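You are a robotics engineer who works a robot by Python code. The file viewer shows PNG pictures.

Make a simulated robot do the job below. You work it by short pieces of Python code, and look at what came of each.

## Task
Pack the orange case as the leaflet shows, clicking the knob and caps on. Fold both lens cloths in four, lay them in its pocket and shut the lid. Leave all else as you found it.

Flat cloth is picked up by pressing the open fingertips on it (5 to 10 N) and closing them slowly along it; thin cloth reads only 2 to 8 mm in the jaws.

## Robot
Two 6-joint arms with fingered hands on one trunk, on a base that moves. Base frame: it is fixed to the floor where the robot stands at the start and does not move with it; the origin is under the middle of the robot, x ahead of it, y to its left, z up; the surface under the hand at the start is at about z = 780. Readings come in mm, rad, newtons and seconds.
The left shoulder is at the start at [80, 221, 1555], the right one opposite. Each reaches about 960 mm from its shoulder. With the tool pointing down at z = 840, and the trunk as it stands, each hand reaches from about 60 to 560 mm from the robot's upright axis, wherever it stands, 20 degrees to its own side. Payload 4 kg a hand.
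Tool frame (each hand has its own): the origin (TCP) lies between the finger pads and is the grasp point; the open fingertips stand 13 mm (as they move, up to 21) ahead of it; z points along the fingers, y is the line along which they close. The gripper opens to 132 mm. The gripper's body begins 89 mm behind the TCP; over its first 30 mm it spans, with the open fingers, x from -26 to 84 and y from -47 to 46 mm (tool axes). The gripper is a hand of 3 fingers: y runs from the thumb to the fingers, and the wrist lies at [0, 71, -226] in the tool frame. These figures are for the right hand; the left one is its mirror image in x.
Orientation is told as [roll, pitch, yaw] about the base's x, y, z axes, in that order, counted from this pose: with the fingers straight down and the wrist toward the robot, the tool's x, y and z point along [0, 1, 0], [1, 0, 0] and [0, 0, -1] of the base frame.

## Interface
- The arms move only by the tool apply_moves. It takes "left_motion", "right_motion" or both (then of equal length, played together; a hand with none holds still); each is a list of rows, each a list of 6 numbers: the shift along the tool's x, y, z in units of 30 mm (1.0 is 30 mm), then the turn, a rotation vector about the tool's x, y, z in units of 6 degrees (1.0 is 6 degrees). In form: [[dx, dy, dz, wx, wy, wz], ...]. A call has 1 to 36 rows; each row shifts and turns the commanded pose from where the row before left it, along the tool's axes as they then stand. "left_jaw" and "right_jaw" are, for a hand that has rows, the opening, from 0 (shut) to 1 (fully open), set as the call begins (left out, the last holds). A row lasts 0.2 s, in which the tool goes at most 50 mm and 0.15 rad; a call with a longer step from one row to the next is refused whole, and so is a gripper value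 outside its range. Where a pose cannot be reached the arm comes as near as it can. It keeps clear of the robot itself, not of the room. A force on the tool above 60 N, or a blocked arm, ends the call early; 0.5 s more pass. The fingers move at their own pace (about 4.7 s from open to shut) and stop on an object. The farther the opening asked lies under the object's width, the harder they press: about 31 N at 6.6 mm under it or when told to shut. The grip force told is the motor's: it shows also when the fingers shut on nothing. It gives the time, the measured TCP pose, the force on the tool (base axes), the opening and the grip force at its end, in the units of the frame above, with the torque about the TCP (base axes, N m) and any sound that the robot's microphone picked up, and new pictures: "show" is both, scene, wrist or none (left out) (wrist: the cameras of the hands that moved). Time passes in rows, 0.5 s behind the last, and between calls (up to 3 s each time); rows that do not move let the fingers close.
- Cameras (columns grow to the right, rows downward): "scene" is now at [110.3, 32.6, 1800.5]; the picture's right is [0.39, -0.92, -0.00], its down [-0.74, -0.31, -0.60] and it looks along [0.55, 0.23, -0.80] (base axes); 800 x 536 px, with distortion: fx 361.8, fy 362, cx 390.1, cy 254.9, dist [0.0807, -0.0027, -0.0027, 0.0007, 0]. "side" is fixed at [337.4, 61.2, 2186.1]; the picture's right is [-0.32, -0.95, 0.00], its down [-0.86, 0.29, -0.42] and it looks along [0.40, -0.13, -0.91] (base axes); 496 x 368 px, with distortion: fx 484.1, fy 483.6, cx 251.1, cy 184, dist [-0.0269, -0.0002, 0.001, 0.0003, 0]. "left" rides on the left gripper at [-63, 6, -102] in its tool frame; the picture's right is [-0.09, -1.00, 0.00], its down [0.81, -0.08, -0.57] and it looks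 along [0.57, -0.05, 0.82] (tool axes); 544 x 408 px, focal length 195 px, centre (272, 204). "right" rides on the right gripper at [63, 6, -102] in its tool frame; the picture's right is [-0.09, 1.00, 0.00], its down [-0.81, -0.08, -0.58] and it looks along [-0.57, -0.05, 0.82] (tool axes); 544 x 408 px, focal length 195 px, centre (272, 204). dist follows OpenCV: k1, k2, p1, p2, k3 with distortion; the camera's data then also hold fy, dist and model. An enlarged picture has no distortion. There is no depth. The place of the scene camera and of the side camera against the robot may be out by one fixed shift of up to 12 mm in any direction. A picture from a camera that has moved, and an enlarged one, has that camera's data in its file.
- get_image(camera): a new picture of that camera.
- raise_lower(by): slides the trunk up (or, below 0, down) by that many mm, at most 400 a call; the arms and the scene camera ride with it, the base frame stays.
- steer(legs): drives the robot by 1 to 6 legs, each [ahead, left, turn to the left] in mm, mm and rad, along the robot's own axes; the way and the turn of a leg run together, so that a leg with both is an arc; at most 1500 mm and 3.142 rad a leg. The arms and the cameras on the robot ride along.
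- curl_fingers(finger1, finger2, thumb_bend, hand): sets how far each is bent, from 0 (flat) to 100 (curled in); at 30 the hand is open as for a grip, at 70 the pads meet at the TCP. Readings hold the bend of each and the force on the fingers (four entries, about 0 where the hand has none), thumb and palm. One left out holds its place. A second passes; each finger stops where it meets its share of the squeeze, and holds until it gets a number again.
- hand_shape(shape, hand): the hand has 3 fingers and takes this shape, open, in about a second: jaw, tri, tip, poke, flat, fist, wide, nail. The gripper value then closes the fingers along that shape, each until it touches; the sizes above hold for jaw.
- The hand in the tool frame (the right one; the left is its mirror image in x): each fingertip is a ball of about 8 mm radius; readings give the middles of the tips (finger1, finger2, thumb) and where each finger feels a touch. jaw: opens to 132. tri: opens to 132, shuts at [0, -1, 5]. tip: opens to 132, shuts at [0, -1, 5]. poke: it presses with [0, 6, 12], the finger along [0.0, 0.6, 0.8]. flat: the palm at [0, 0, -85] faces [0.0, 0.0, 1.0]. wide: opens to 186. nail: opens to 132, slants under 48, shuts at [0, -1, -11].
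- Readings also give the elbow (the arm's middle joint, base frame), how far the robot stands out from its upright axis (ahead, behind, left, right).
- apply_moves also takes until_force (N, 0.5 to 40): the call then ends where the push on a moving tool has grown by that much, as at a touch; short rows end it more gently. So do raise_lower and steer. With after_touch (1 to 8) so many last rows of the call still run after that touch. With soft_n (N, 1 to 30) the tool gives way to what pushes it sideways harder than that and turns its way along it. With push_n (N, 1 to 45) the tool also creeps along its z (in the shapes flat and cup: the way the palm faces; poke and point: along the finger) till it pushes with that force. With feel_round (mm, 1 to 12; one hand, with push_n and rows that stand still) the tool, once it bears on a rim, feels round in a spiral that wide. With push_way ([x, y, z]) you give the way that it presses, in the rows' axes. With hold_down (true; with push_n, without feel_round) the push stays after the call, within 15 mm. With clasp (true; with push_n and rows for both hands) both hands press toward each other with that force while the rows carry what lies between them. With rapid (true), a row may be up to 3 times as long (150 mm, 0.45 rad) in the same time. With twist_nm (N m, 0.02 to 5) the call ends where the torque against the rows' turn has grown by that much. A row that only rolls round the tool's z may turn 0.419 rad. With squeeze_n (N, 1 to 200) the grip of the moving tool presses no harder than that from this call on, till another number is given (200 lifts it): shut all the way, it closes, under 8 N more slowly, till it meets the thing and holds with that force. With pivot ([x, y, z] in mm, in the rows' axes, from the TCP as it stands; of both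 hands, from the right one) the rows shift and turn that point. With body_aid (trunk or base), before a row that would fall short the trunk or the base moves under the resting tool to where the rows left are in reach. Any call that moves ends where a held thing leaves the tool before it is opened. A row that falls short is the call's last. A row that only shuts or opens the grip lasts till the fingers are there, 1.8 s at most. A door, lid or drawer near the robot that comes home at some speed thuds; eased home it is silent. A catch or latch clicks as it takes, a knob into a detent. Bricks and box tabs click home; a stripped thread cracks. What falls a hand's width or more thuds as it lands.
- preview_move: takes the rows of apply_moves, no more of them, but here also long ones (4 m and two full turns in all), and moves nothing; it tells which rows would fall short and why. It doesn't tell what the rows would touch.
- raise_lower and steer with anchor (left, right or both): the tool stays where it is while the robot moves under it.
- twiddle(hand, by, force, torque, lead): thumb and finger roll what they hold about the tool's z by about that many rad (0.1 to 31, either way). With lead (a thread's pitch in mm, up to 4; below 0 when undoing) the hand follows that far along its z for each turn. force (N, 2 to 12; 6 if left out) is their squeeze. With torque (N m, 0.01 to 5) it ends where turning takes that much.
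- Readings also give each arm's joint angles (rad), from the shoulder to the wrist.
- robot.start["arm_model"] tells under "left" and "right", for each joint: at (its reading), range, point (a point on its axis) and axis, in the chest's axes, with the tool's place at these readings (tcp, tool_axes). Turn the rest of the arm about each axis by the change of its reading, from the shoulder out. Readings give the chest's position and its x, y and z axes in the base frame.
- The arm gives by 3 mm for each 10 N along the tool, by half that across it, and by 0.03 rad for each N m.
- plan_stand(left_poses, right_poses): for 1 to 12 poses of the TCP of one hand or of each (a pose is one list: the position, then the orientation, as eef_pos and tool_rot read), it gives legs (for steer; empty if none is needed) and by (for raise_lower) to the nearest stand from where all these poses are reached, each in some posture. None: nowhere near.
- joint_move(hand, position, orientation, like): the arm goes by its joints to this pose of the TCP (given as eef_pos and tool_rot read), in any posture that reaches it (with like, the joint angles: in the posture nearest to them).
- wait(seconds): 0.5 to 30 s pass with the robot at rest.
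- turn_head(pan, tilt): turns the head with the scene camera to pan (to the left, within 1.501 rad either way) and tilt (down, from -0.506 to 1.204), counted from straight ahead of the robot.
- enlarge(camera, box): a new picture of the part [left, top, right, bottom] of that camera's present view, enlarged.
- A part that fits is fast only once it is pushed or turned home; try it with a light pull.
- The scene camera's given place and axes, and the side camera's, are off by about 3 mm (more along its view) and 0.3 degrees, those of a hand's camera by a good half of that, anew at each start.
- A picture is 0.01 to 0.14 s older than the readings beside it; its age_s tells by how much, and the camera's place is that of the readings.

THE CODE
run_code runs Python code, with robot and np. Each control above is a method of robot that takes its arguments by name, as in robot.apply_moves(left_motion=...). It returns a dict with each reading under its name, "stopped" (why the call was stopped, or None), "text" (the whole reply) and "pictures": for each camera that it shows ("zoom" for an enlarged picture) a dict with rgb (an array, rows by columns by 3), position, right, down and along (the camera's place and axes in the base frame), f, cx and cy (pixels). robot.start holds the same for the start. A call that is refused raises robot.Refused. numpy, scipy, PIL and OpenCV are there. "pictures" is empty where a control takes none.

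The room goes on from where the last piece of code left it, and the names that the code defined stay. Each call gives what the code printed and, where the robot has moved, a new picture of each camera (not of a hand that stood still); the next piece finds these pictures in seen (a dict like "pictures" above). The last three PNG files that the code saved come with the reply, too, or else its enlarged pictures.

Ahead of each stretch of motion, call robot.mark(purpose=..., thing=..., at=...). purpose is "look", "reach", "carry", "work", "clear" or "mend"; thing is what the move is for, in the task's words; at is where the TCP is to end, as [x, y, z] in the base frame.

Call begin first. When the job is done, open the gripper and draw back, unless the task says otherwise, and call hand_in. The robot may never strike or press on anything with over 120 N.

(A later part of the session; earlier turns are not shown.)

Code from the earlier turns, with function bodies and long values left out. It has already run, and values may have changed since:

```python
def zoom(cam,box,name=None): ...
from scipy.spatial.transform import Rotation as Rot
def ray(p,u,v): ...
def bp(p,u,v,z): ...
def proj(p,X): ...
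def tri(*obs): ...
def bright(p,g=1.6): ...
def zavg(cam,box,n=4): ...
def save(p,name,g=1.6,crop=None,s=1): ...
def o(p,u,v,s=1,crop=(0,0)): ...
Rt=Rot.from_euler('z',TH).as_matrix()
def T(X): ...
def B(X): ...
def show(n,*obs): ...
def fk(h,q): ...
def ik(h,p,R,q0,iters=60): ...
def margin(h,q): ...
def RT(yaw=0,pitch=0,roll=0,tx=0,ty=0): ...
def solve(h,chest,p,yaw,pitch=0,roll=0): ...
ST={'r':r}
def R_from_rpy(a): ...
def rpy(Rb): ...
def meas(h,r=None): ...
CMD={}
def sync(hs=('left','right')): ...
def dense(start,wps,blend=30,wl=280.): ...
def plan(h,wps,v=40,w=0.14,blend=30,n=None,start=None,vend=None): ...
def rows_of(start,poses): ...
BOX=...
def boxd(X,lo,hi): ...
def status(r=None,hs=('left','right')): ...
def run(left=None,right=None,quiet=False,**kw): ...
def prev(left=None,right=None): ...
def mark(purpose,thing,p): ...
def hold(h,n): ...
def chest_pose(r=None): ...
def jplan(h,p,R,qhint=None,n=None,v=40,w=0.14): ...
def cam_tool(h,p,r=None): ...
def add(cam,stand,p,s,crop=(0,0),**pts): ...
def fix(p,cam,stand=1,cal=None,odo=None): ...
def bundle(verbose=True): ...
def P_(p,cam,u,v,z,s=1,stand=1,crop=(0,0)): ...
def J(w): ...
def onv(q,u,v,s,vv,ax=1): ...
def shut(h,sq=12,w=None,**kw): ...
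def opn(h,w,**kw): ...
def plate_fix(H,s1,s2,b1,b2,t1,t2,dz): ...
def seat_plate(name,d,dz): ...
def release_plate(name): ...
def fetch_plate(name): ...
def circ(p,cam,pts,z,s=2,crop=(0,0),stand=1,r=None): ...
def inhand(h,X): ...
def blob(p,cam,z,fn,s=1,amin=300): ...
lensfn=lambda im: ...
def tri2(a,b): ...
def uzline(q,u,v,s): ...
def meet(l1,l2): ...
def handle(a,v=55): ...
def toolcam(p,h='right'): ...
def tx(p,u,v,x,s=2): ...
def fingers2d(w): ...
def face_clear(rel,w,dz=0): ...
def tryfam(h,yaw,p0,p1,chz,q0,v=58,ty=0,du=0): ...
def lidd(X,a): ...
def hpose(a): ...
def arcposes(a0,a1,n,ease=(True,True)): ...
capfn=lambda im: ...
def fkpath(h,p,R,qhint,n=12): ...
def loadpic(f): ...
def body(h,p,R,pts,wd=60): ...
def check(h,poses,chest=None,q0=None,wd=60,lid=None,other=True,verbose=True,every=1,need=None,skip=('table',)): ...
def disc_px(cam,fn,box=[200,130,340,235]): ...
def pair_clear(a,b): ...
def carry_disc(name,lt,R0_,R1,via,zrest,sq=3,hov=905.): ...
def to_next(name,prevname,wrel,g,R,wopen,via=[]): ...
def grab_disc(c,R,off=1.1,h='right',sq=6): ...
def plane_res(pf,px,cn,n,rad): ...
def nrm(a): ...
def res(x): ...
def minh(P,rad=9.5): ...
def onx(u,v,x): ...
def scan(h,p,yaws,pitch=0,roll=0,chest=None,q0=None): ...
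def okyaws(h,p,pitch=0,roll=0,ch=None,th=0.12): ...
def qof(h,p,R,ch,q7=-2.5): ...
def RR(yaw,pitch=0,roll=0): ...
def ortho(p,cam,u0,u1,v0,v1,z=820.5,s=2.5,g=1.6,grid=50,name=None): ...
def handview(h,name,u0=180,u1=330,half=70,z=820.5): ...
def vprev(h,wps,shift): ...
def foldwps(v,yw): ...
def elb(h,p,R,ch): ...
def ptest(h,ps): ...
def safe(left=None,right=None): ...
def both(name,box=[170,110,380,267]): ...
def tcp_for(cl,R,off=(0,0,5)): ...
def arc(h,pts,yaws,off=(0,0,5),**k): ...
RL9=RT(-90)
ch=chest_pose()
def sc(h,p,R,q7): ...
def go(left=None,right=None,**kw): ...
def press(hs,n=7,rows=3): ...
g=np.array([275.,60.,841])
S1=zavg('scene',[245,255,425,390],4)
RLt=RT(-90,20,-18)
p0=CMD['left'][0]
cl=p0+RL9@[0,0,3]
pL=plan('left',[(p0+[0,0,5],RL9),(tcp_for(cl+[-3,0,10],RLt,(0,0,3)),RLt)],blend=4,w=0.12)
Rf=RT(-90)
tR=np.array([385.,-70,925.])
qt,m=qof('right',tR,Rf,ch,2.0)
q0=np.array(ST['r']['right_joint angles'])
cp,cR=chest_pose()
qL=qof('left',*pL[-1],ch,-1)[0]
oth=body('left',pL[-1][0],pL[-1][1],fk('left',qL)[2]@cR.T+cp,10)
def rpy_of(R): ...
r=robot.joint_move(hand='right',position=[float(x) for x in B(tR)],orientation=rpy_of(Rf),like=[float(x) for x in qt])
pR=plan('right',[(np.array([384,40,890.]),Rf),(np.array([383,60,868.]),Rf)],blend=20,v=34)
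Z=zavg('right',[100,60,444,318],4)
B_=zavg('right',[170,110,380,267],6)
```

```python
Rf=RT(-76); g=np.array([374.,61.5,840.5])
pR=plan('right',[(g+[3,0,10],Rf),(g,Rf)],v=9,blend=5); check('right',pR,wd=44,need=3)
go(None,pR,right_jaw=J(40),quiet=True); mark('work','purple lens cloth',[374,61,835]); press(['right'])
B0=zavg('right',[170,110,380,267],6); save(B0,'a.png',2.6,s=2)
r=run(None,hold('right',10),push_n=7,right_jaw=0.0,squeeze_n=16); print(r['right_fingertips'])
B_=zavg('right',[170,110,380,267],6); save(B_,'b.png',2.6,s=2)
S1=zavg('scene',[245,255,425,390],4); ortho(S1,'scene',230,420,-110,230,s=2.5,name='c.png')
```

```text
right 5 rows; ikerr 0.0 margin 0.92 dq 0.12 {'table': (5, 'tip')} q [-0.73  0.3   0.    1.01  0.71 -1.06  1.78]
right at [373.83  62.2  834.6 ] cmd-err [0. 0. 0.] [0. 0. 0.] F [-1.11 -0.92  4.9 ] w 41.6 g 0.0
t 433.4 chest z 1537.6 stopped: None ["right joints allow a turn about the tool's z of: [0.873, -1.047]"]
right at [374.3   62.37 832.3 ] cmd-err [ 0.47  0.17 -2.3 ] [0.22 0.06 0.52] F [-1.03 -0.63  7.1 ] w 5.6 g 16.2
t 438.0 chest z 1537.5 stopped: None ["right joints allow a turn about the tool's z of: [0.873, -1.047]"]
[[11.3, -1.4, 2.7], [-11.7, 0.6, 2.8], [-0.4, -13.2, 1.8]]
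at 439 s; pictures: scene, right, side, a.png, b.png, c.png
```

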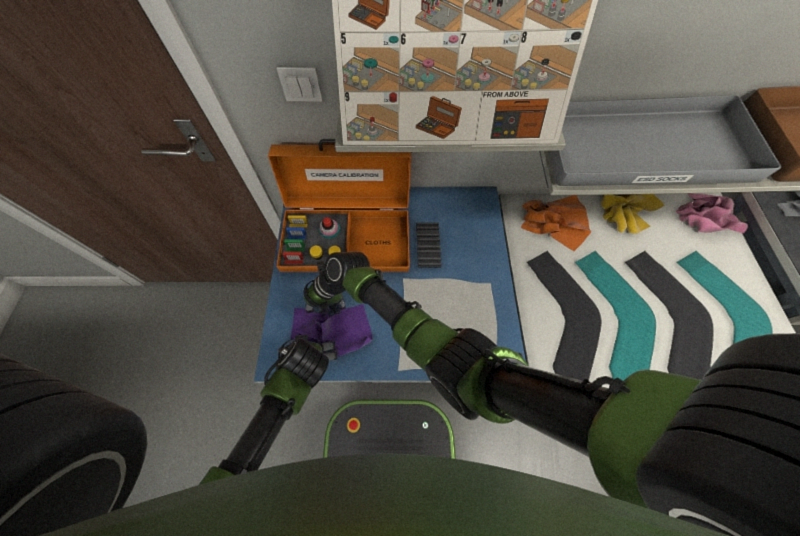

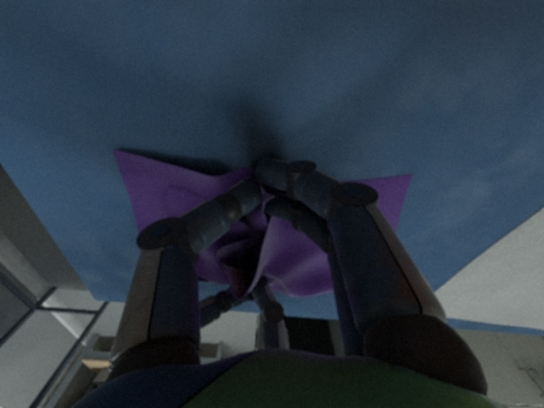

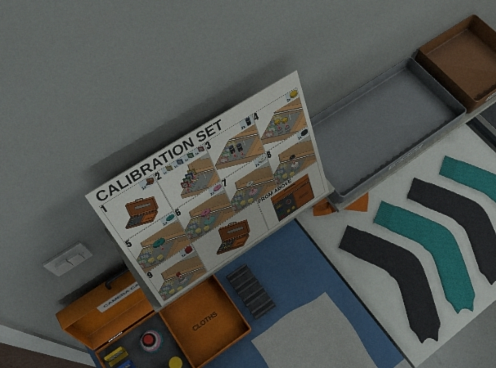

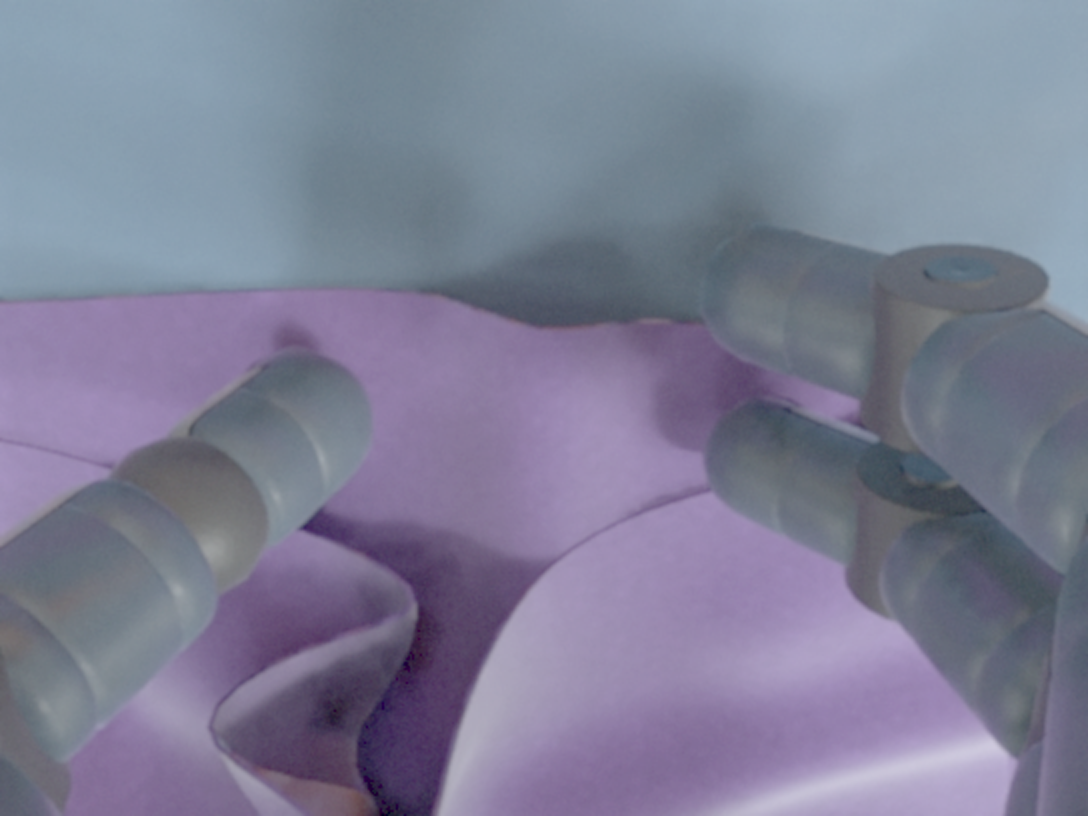

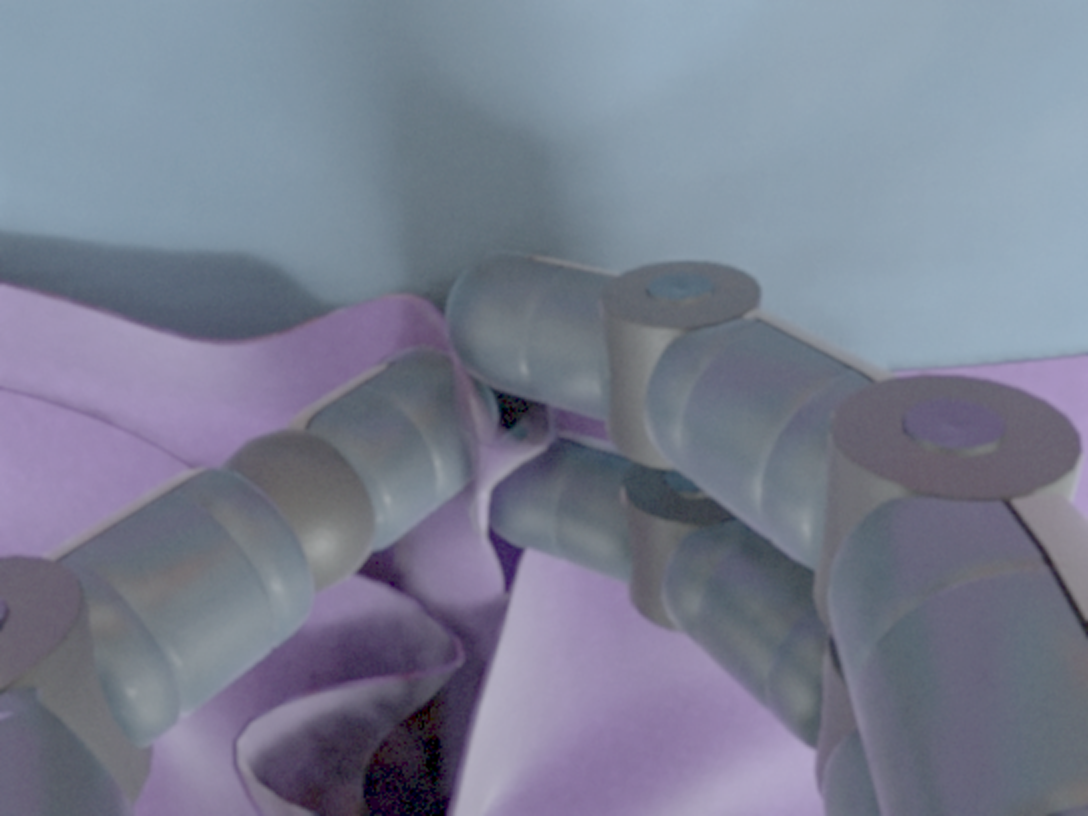

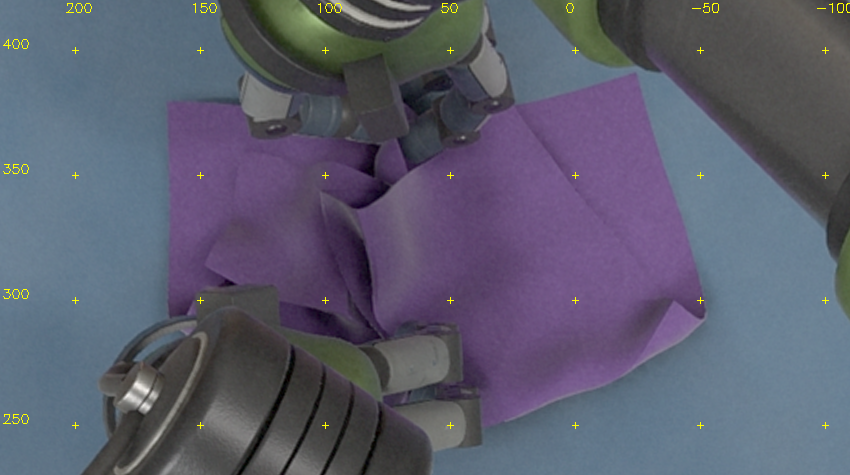

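```python
mark('work','purple lens cloth',[385,55,965])
pl,Rl=CMD['left']; pr,Rr=CMD['right']
Rr2=RT(-90,5,0); Rl2=RT(-90,22,-18)
pL=plan('left',[(np.array([272,62,870.]),Rl),(np.array([276,62,975.]),Rl2)],v=16,blend=10)
pR=plan('right',[(np.array([375,60,868.]),Rr),(np.array([382,55,973.]),Rr2)],v=16,blend=10,n=len(pL))
check('left',pL,wd=10,other=False); check('right',pR,wd=10,other=False); pair_clear(pL,pR)
r=go(pL,pR)
both('a.png',[140,80,410,282])
S1=zavg('scene',[235,245,415,380],4); save(S1,'c.png',2)
```

```text
left 10 rows; ikerr 0.0 margin 0.31 dq 0.05 {'table': (13, 'tip')} q [-0.38 -0.62  0.    2.25 -0.5  -1.44 -1.1 ]
right 11 rows; ikerr 0.0 margin 0.74 dq 0.08 {'table': (4, 'tip')} q [-0.76  0.16  0.    1.59  0.46 -1.22  2.26]
arms clear by 66
left at [276.19  62.81 971.2 ] cmd-err [ 0.19  0.81 -3.8 ] [0.08 0.42 0.04] F [ 3.43 -0.41 -0.3 ] w 4.4 g 15.4
right at [381.09  54.77 970.5 ] cmd-err [-0.91 -0.23 -2.5 ] [-0.11 -0.1  -0.01] F [ 0.04 -0.22  0.2 ] w 5.2 g 16.1
t 442.5 chest z 1537.5 stopped: None ["left joints allow a turn about the tool's z of: [1.047, -1.222]", "right joints allow a turn about the tool's z of: [0.524, -1.396]"]
at 444 s; pictures: scene, right, left, side, a.png, c.png
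```

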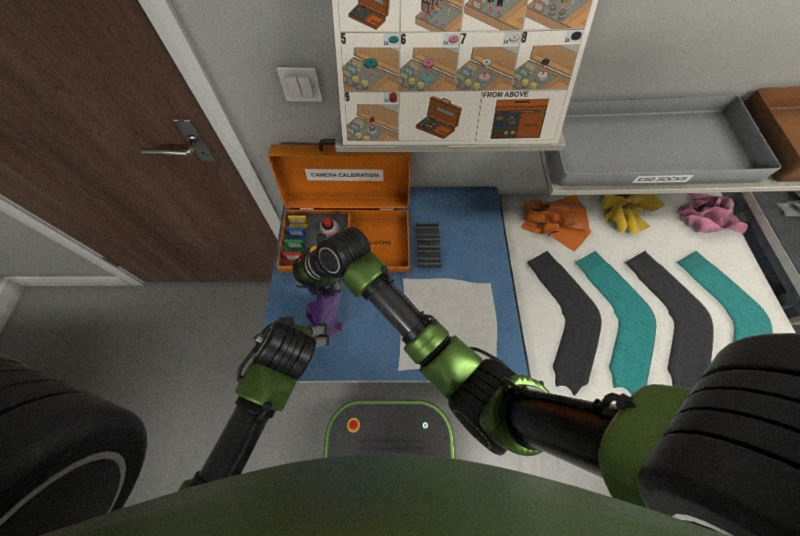

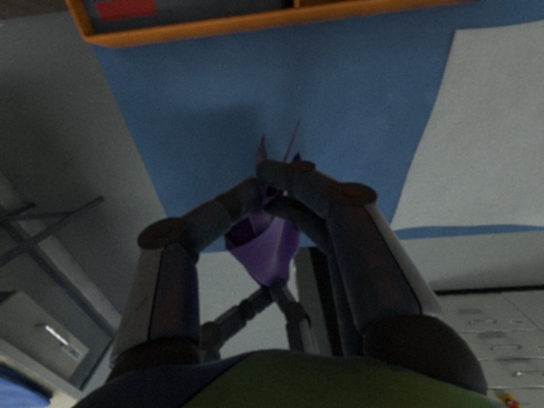

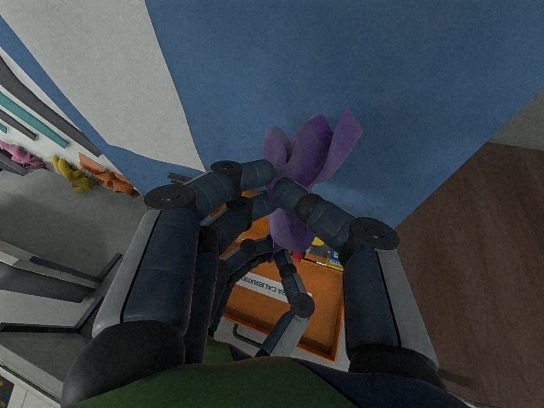

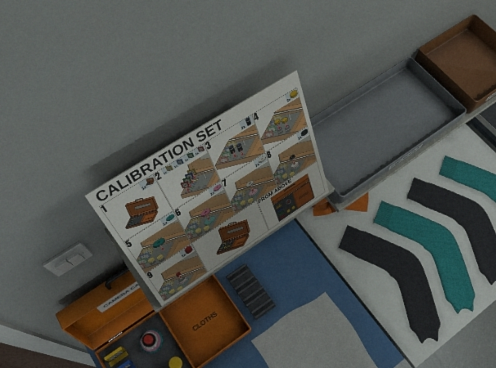

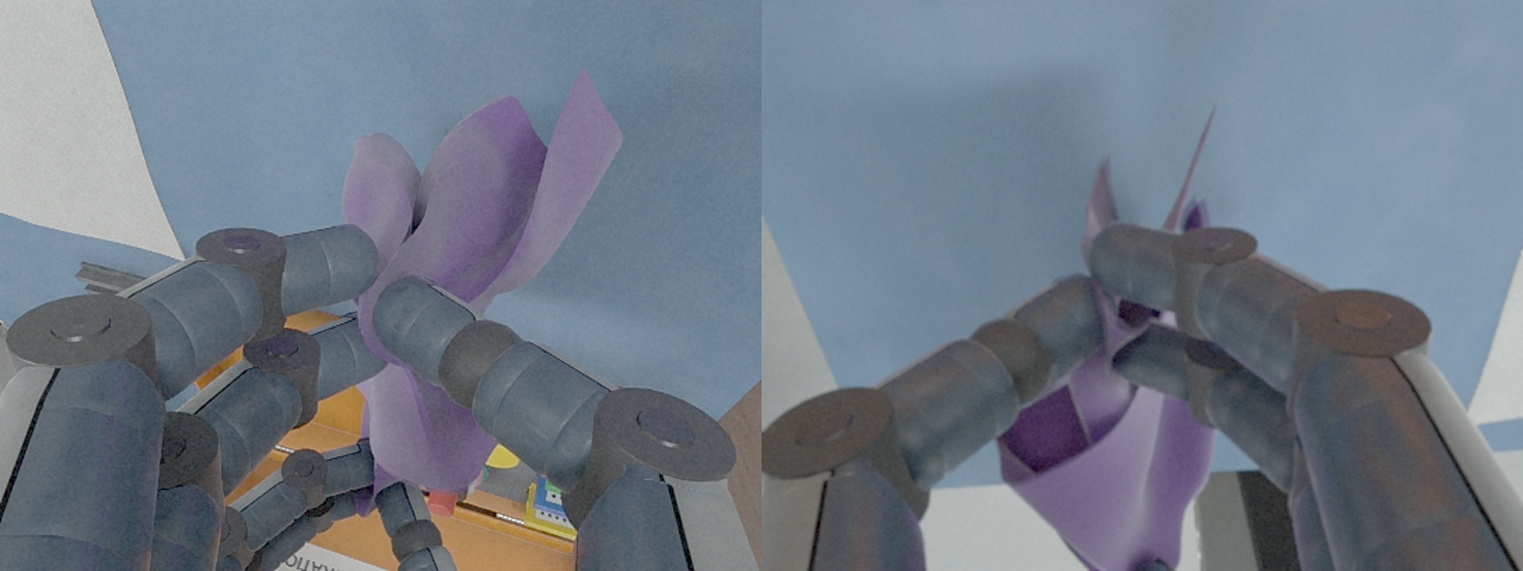

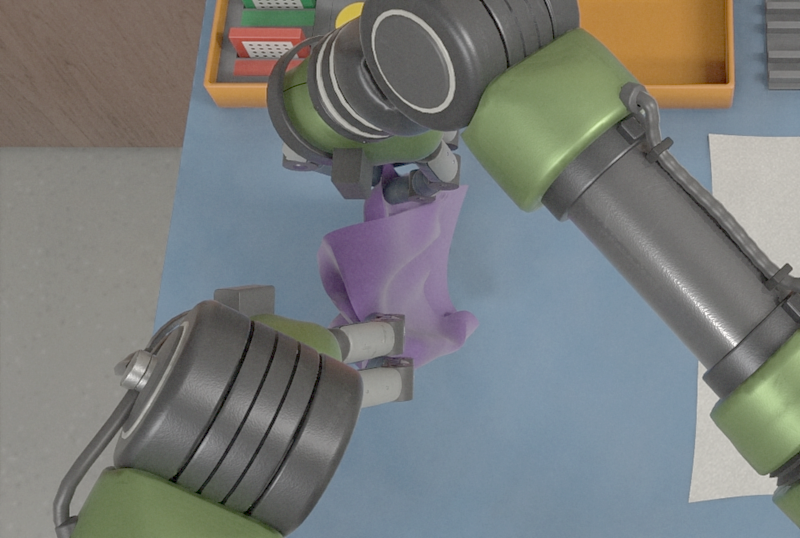

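```python
A_=zavg('left',[225,85,395,275],8); save(A_,'a.png',2.6,s=2)
B_=zavg('right',[195,105,345,300],8); save(B_,'b.png',2.6,s=2)
S1=zavg('scene',[290,275,360,345],6); save(S1,'c.png',2.2,s=1.5)
```

```text
at 448 s; pictures: a.png, b.png, c.png
```

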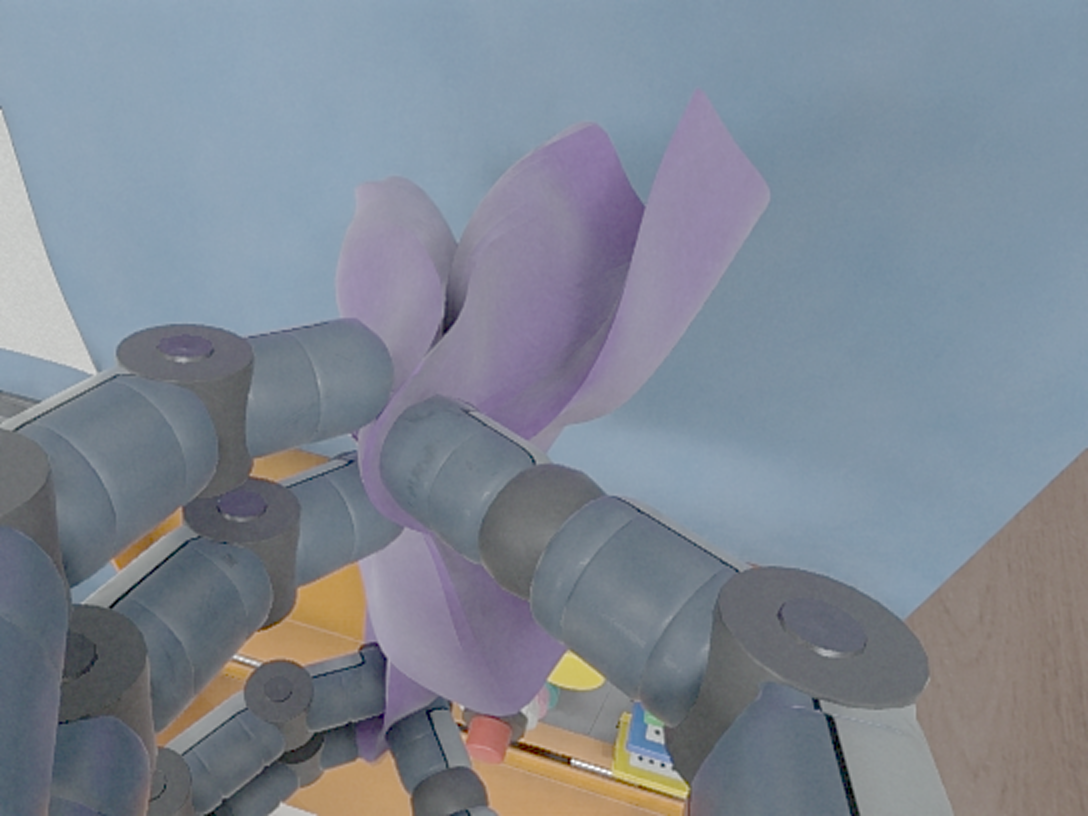

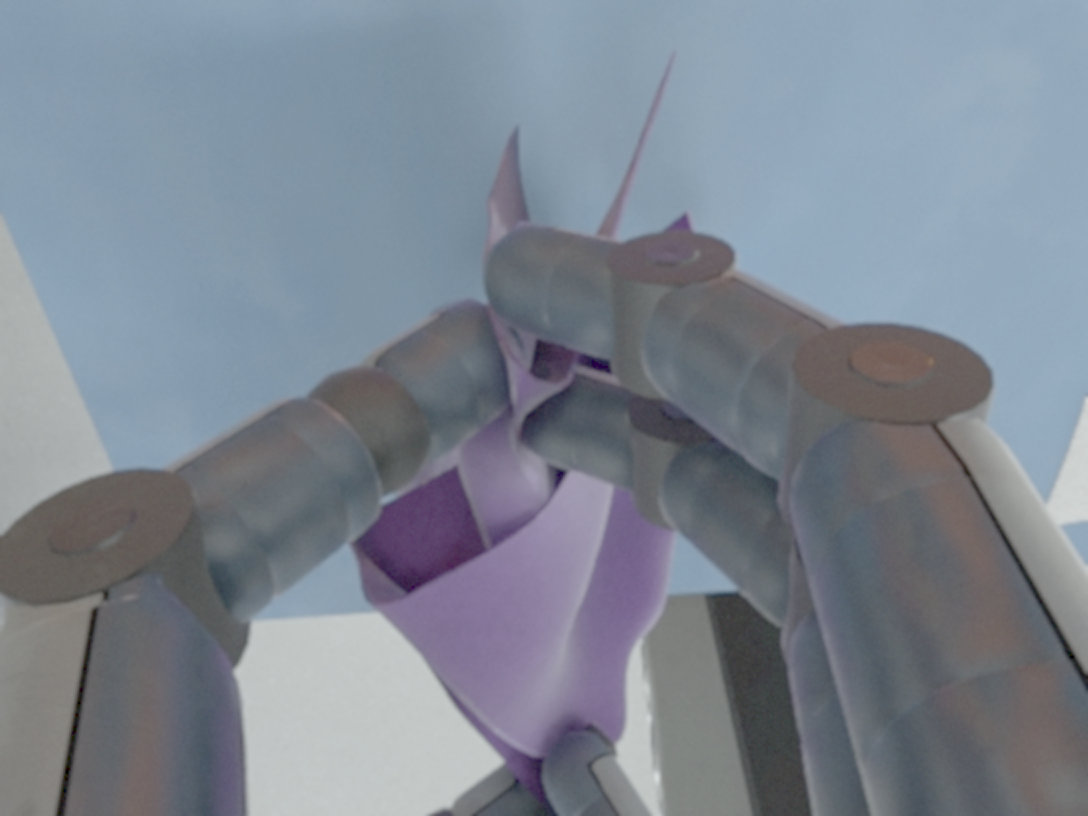

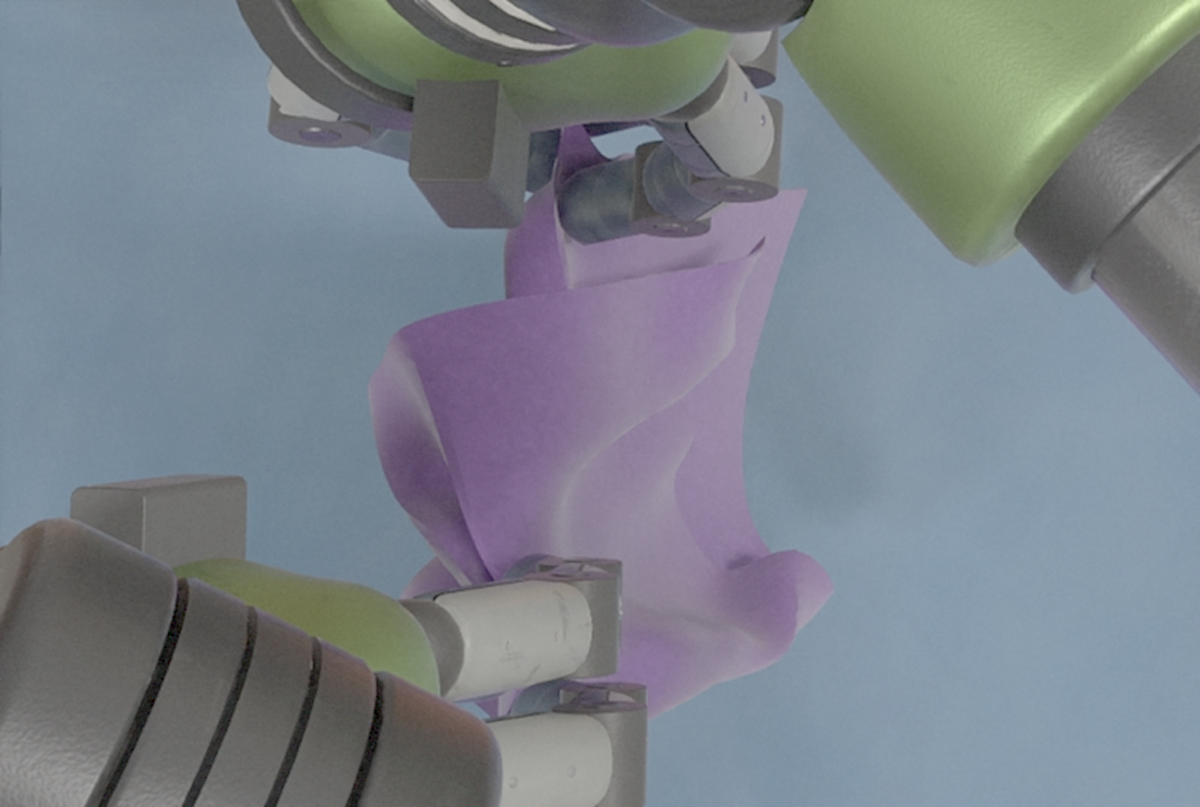

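```python
Rl3=RT(-90,0,-4); Rr3=RT(-90,-42,0)
pL=plan('left',[(np.array([282,62,1022.]),RT(-90,14,-10)),(np.array([298,60,1060.]),Rl3)],v=16,blend=25)
pR=plan('right',[(np.array([366,55,966.]),RT(-90,-18)),(np.array([336,55,966.]),Rr3)],v=16,blend=12,n=len(pL))
pL=plan('left',[(np.array([282,62,1022.]),RT(-90,14,-10)),(np.array([298,60,1060.]),Rl3)],v=16,blend=25,n=len(pR))
print([round(float(np.linalg.norm(a[0]-b[0]))) for a,b in zip(pL,pR)])
check('left',pL,wd=10,other=False); check('right',pR,wd=10,other=False); pair_clear(pL,pR); prev(pL,pR)
```

```text
[103, 100, 98, 99, 96, 97, 100, 102]
left 8 rows; ikerr 0.0 margin -0.2 dq 0.12 {} q [-0.43 -0.2   0.    2.26 -0.73 -2.21 -1.54]
right 8 rows; ikerr 0.0 margin 0.46 dq 0.11 {} q [-0.6   0.47  0.    0.95  0.96 -1.54  2.36]
arms clear by 48
left hand would fall short: row 6, 7, 8 (row 6: joint 5 at its end (1 is at the shoulder); short by 10.0 mm and 0.07 rad; no clear posture reaches the last pose from here; it does with the base 0.0 mm ahead and -100.0 to the left; it does with the tool turned by [-0.122, -0.227, 0.017] rad about the base axes; with body_aid the robot looks for a place from which the rows are in reach)
left fingertips at the last pose, as now bent (base frame): [[259.0, 133.0, 1054.0], [281.0, 145.0, 1051.0], [266.0, 152.0, 1054.0]]
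right fingertips at the last pose, as now bent (base frame): [[310.0, 153.0, 953.0], [294.0, 146.0, 970.0], [300.0, 161.0, 962.0]]
at 448 s; pictures: scene, side
```

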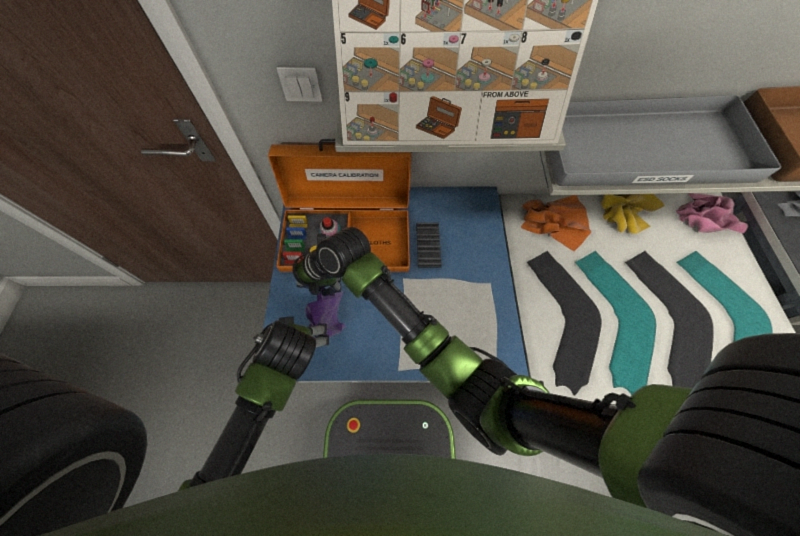

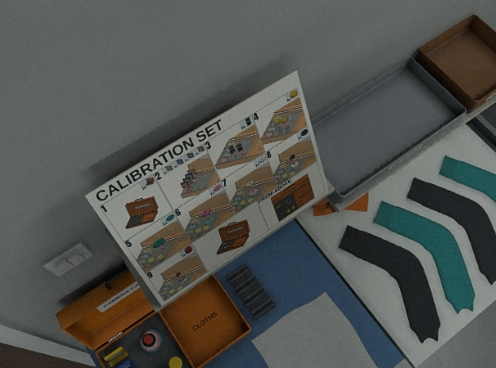

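```python
Rl3=RT(-90,16,-9); Rr3=RT(-90,-42,0)
wl=[(np.array([290,58,1022.]),RT(-90,19,-13)),(np.array([308,52,1054.]),Rl3)]
wr=[(np.array([372,62,962.]),RT(-90,-18)),(np.array([343,72,960.]),Rr3)]
pR=plan('right',wr,v=16,blend=12); pL=plan('left',wl,v=16,blend=25,n=len(pR))
print([round(float(np.linalg.norm(a[0]-b[0]))) for a,b in zip(pL,pR)])
check('left',pL,wd=10,other=False,need=10); check('right',pR,wd=10,other=False,need=10); assert pair_clear(pL,pR)>10
mark('mend','purple lens cloth',[308,52,1054]); r=go(pL,pR)
A_=zavg('left',[195,85,395,275],4); save(A_,'a.png',2.6,s=2)
B_=zavg('right',[150,60,400,330],4); save(B_,'b.png',2.6,s=2)
S1=zavg('scene',[270,260,370,360],4); save(S1,'c.png',2.2,s=1.5)
```

```text
[103, 99, 98, 98, 96, 97, 100, 102]
left 8 rows; ikerr 0.0 margin 0.07 dq 0.08 {} q [-0.48 -0.37  0.    2.36 -0.65 -1.94 -1.27]
right 8 rows; ikerr 0.0 margin 0.51 dq 0.14 {} q [-0.62  0.54  0.    0.81  0.97 -1.49  2.32]
arms clear by 44
left at [ 307.99   51.9  1050.8 ] cmd-err [-0.01 -0.1  -3.2 ] [-0.04  0.49  0.01] F [ 1.35  0.32 -0.9 ] w 3.2 g 16.0
right at [342.27  71.48 957.6 ] cmd-err [-0.73 -0.52 -2.4 ] [-0.23  0.11 -0.3 ] F [ 0.31  0.32 -1.6 ] w 3.6 g 16.0
t 449.9 chest z 1537.5 stopped: None ["left joints allow a turn about the tool's z of: [1.571, 0.0]", "right joints allow a turn about the tool's z of: [0.524, -0.524]"]
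at 452 s; pictures: scene, right, left, side, a.png, b.png, c.png
```

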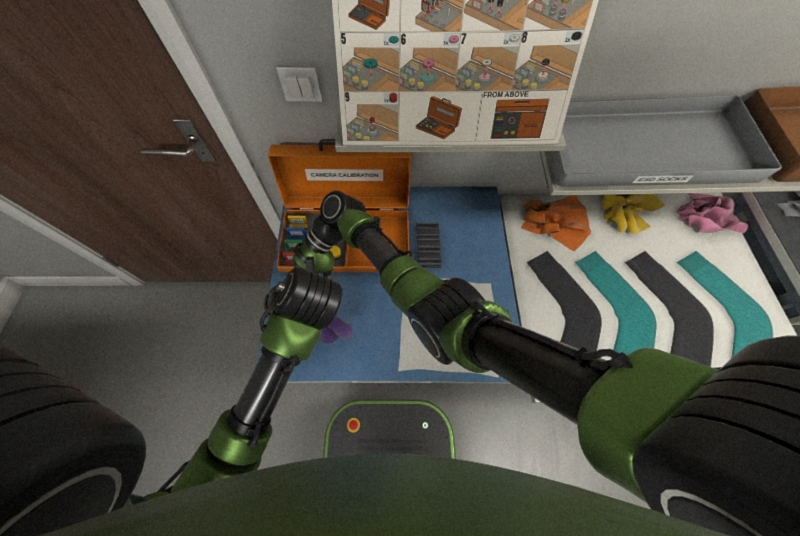

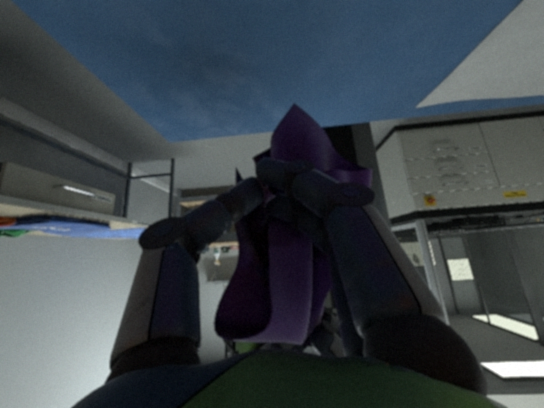

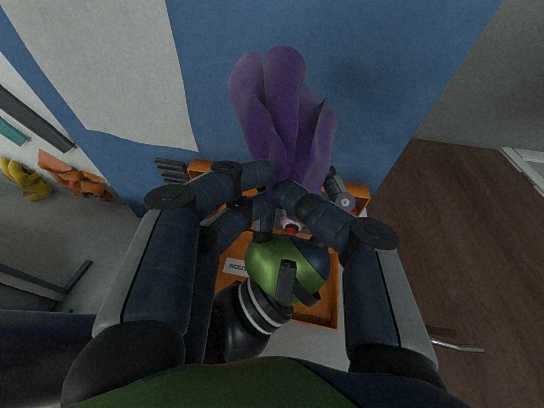

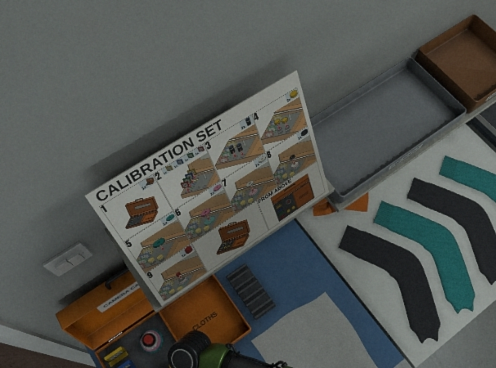

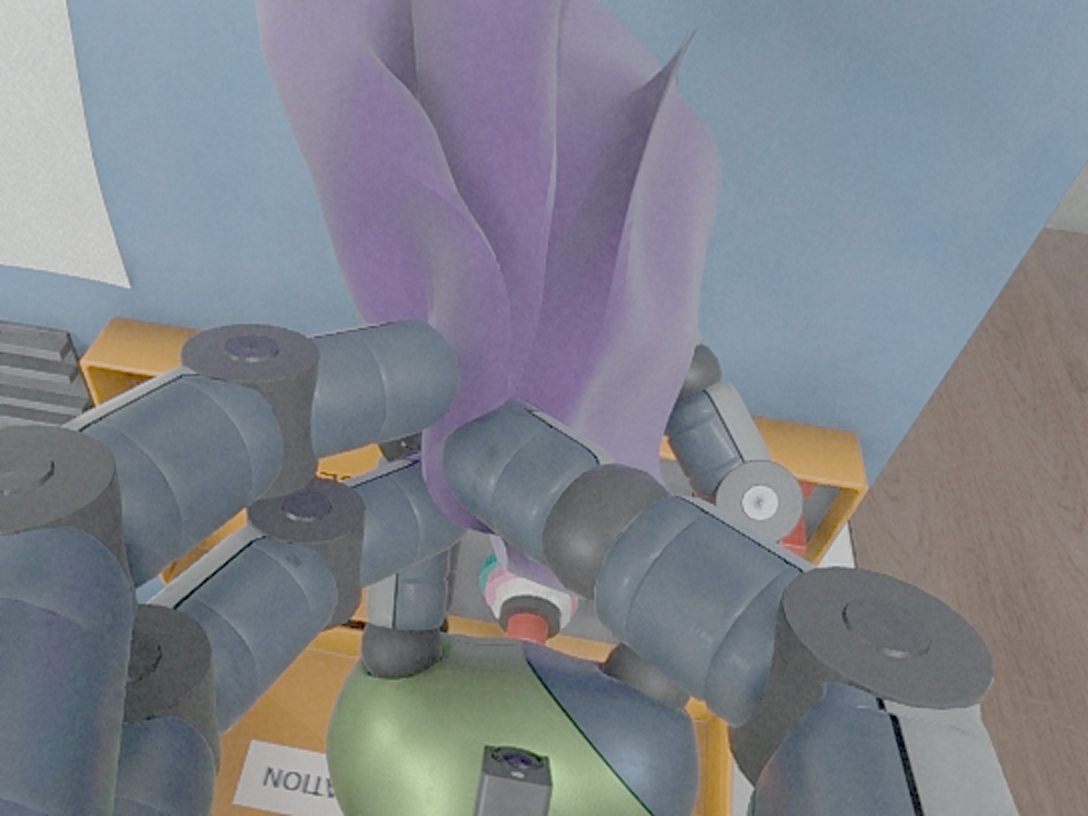

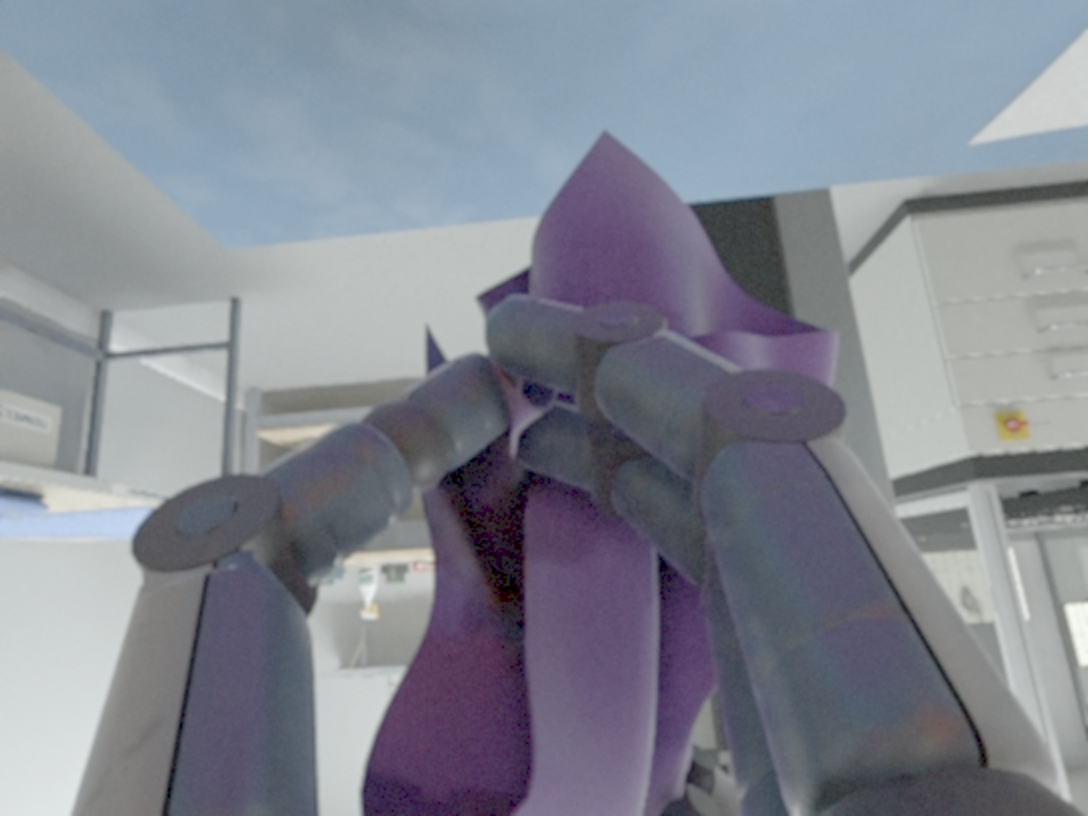

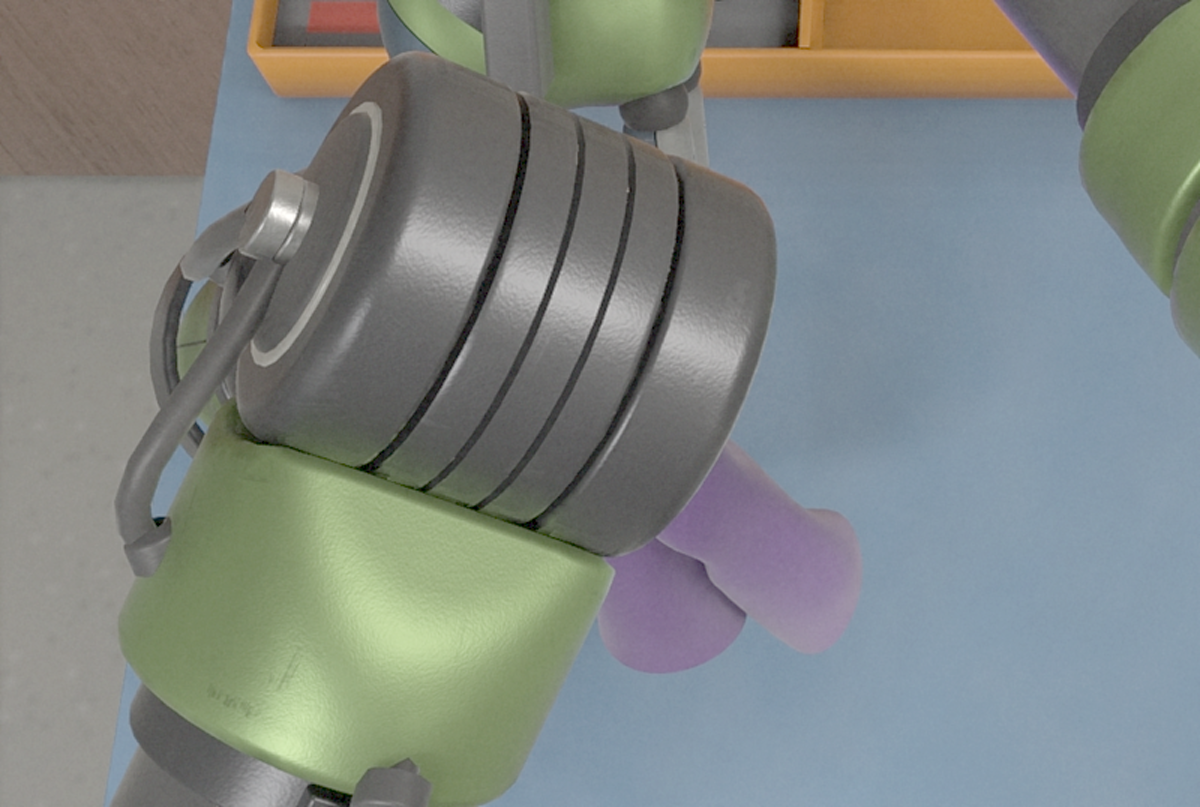

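```python
Rl2=RT(-90,22,-14); Rr2=RT(-90,3,0)
wl=[(np.array([290,58,1015.]),RT(-90,19,-12)),(np.array([280,58,950.]),Rl2)]
wr=[(np.array([370,62,955.]),RT(-90,-18)),(np.array([384,58,948.]),Rr2)]
pR=plan('right',wr,v=18,blend=12); pL=plan('left',wl,v=18,blend=25,n=len(pR))
print([round(float(np.linalg.norm(a[0]-b[0]))) for a,b in zip(pL,pR)])
assert max(np.linalg.norm(a[0]-b[0]) for a,b in zip(pL,pR))<108
check('left',pL,wd=10,other=False,need=10); check('right',pR,wd=10,other=False,need=10); assert pair_clear(pL,pR)>10
mark('mend','purple lens cloth',[280,58,845]); r=go(pL,pR)
both('a.png',[150,70,400,290])
S1=zavg('scene',[280,275,380,360],4); save(S1,'c.png',2.2,s=1.5)
```

```text
[99, 94, 93, 94, 95, 98, 102, 104]
left 8 rows; ikerr 0.0 margin 0.11 dq 0.08 {} q [-0.49 -0.58  0.    2.16 -0.58 -1.48 -0.97]
right 8 rows; ikerr 0.0 margin 0.52 dq 0.14 {} q [-0.75  0.18  0.    1.49  0.5  -1.17  2.23]
arms clear by 44
left at [280.72  58.09 946.5 ] cmd-err [ 0.72  0.09 -3.5 ] [-0.14  0.21  0.29] F [ 2.91 -0.05 -0.7 ] w 3.2 g 16.6
right at [383.14  57.39 946.1 ] cmd-err [-0.86 -0.61 -1.9 ] [-0.12 -0.21 -0.41] F [-0.02 -0.41  0.5 ] w 3.6 g 16.1
t 454.4 chest z 1537.5 stopped: None ["left joints allow a turn about the tool's z of: [1.222, -2.618]", "right joints allow a turn about the tool's z of: [0.524, -1.571]"]
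at 456 s; pictures: scene, right, left, side, a.png, c.png
```

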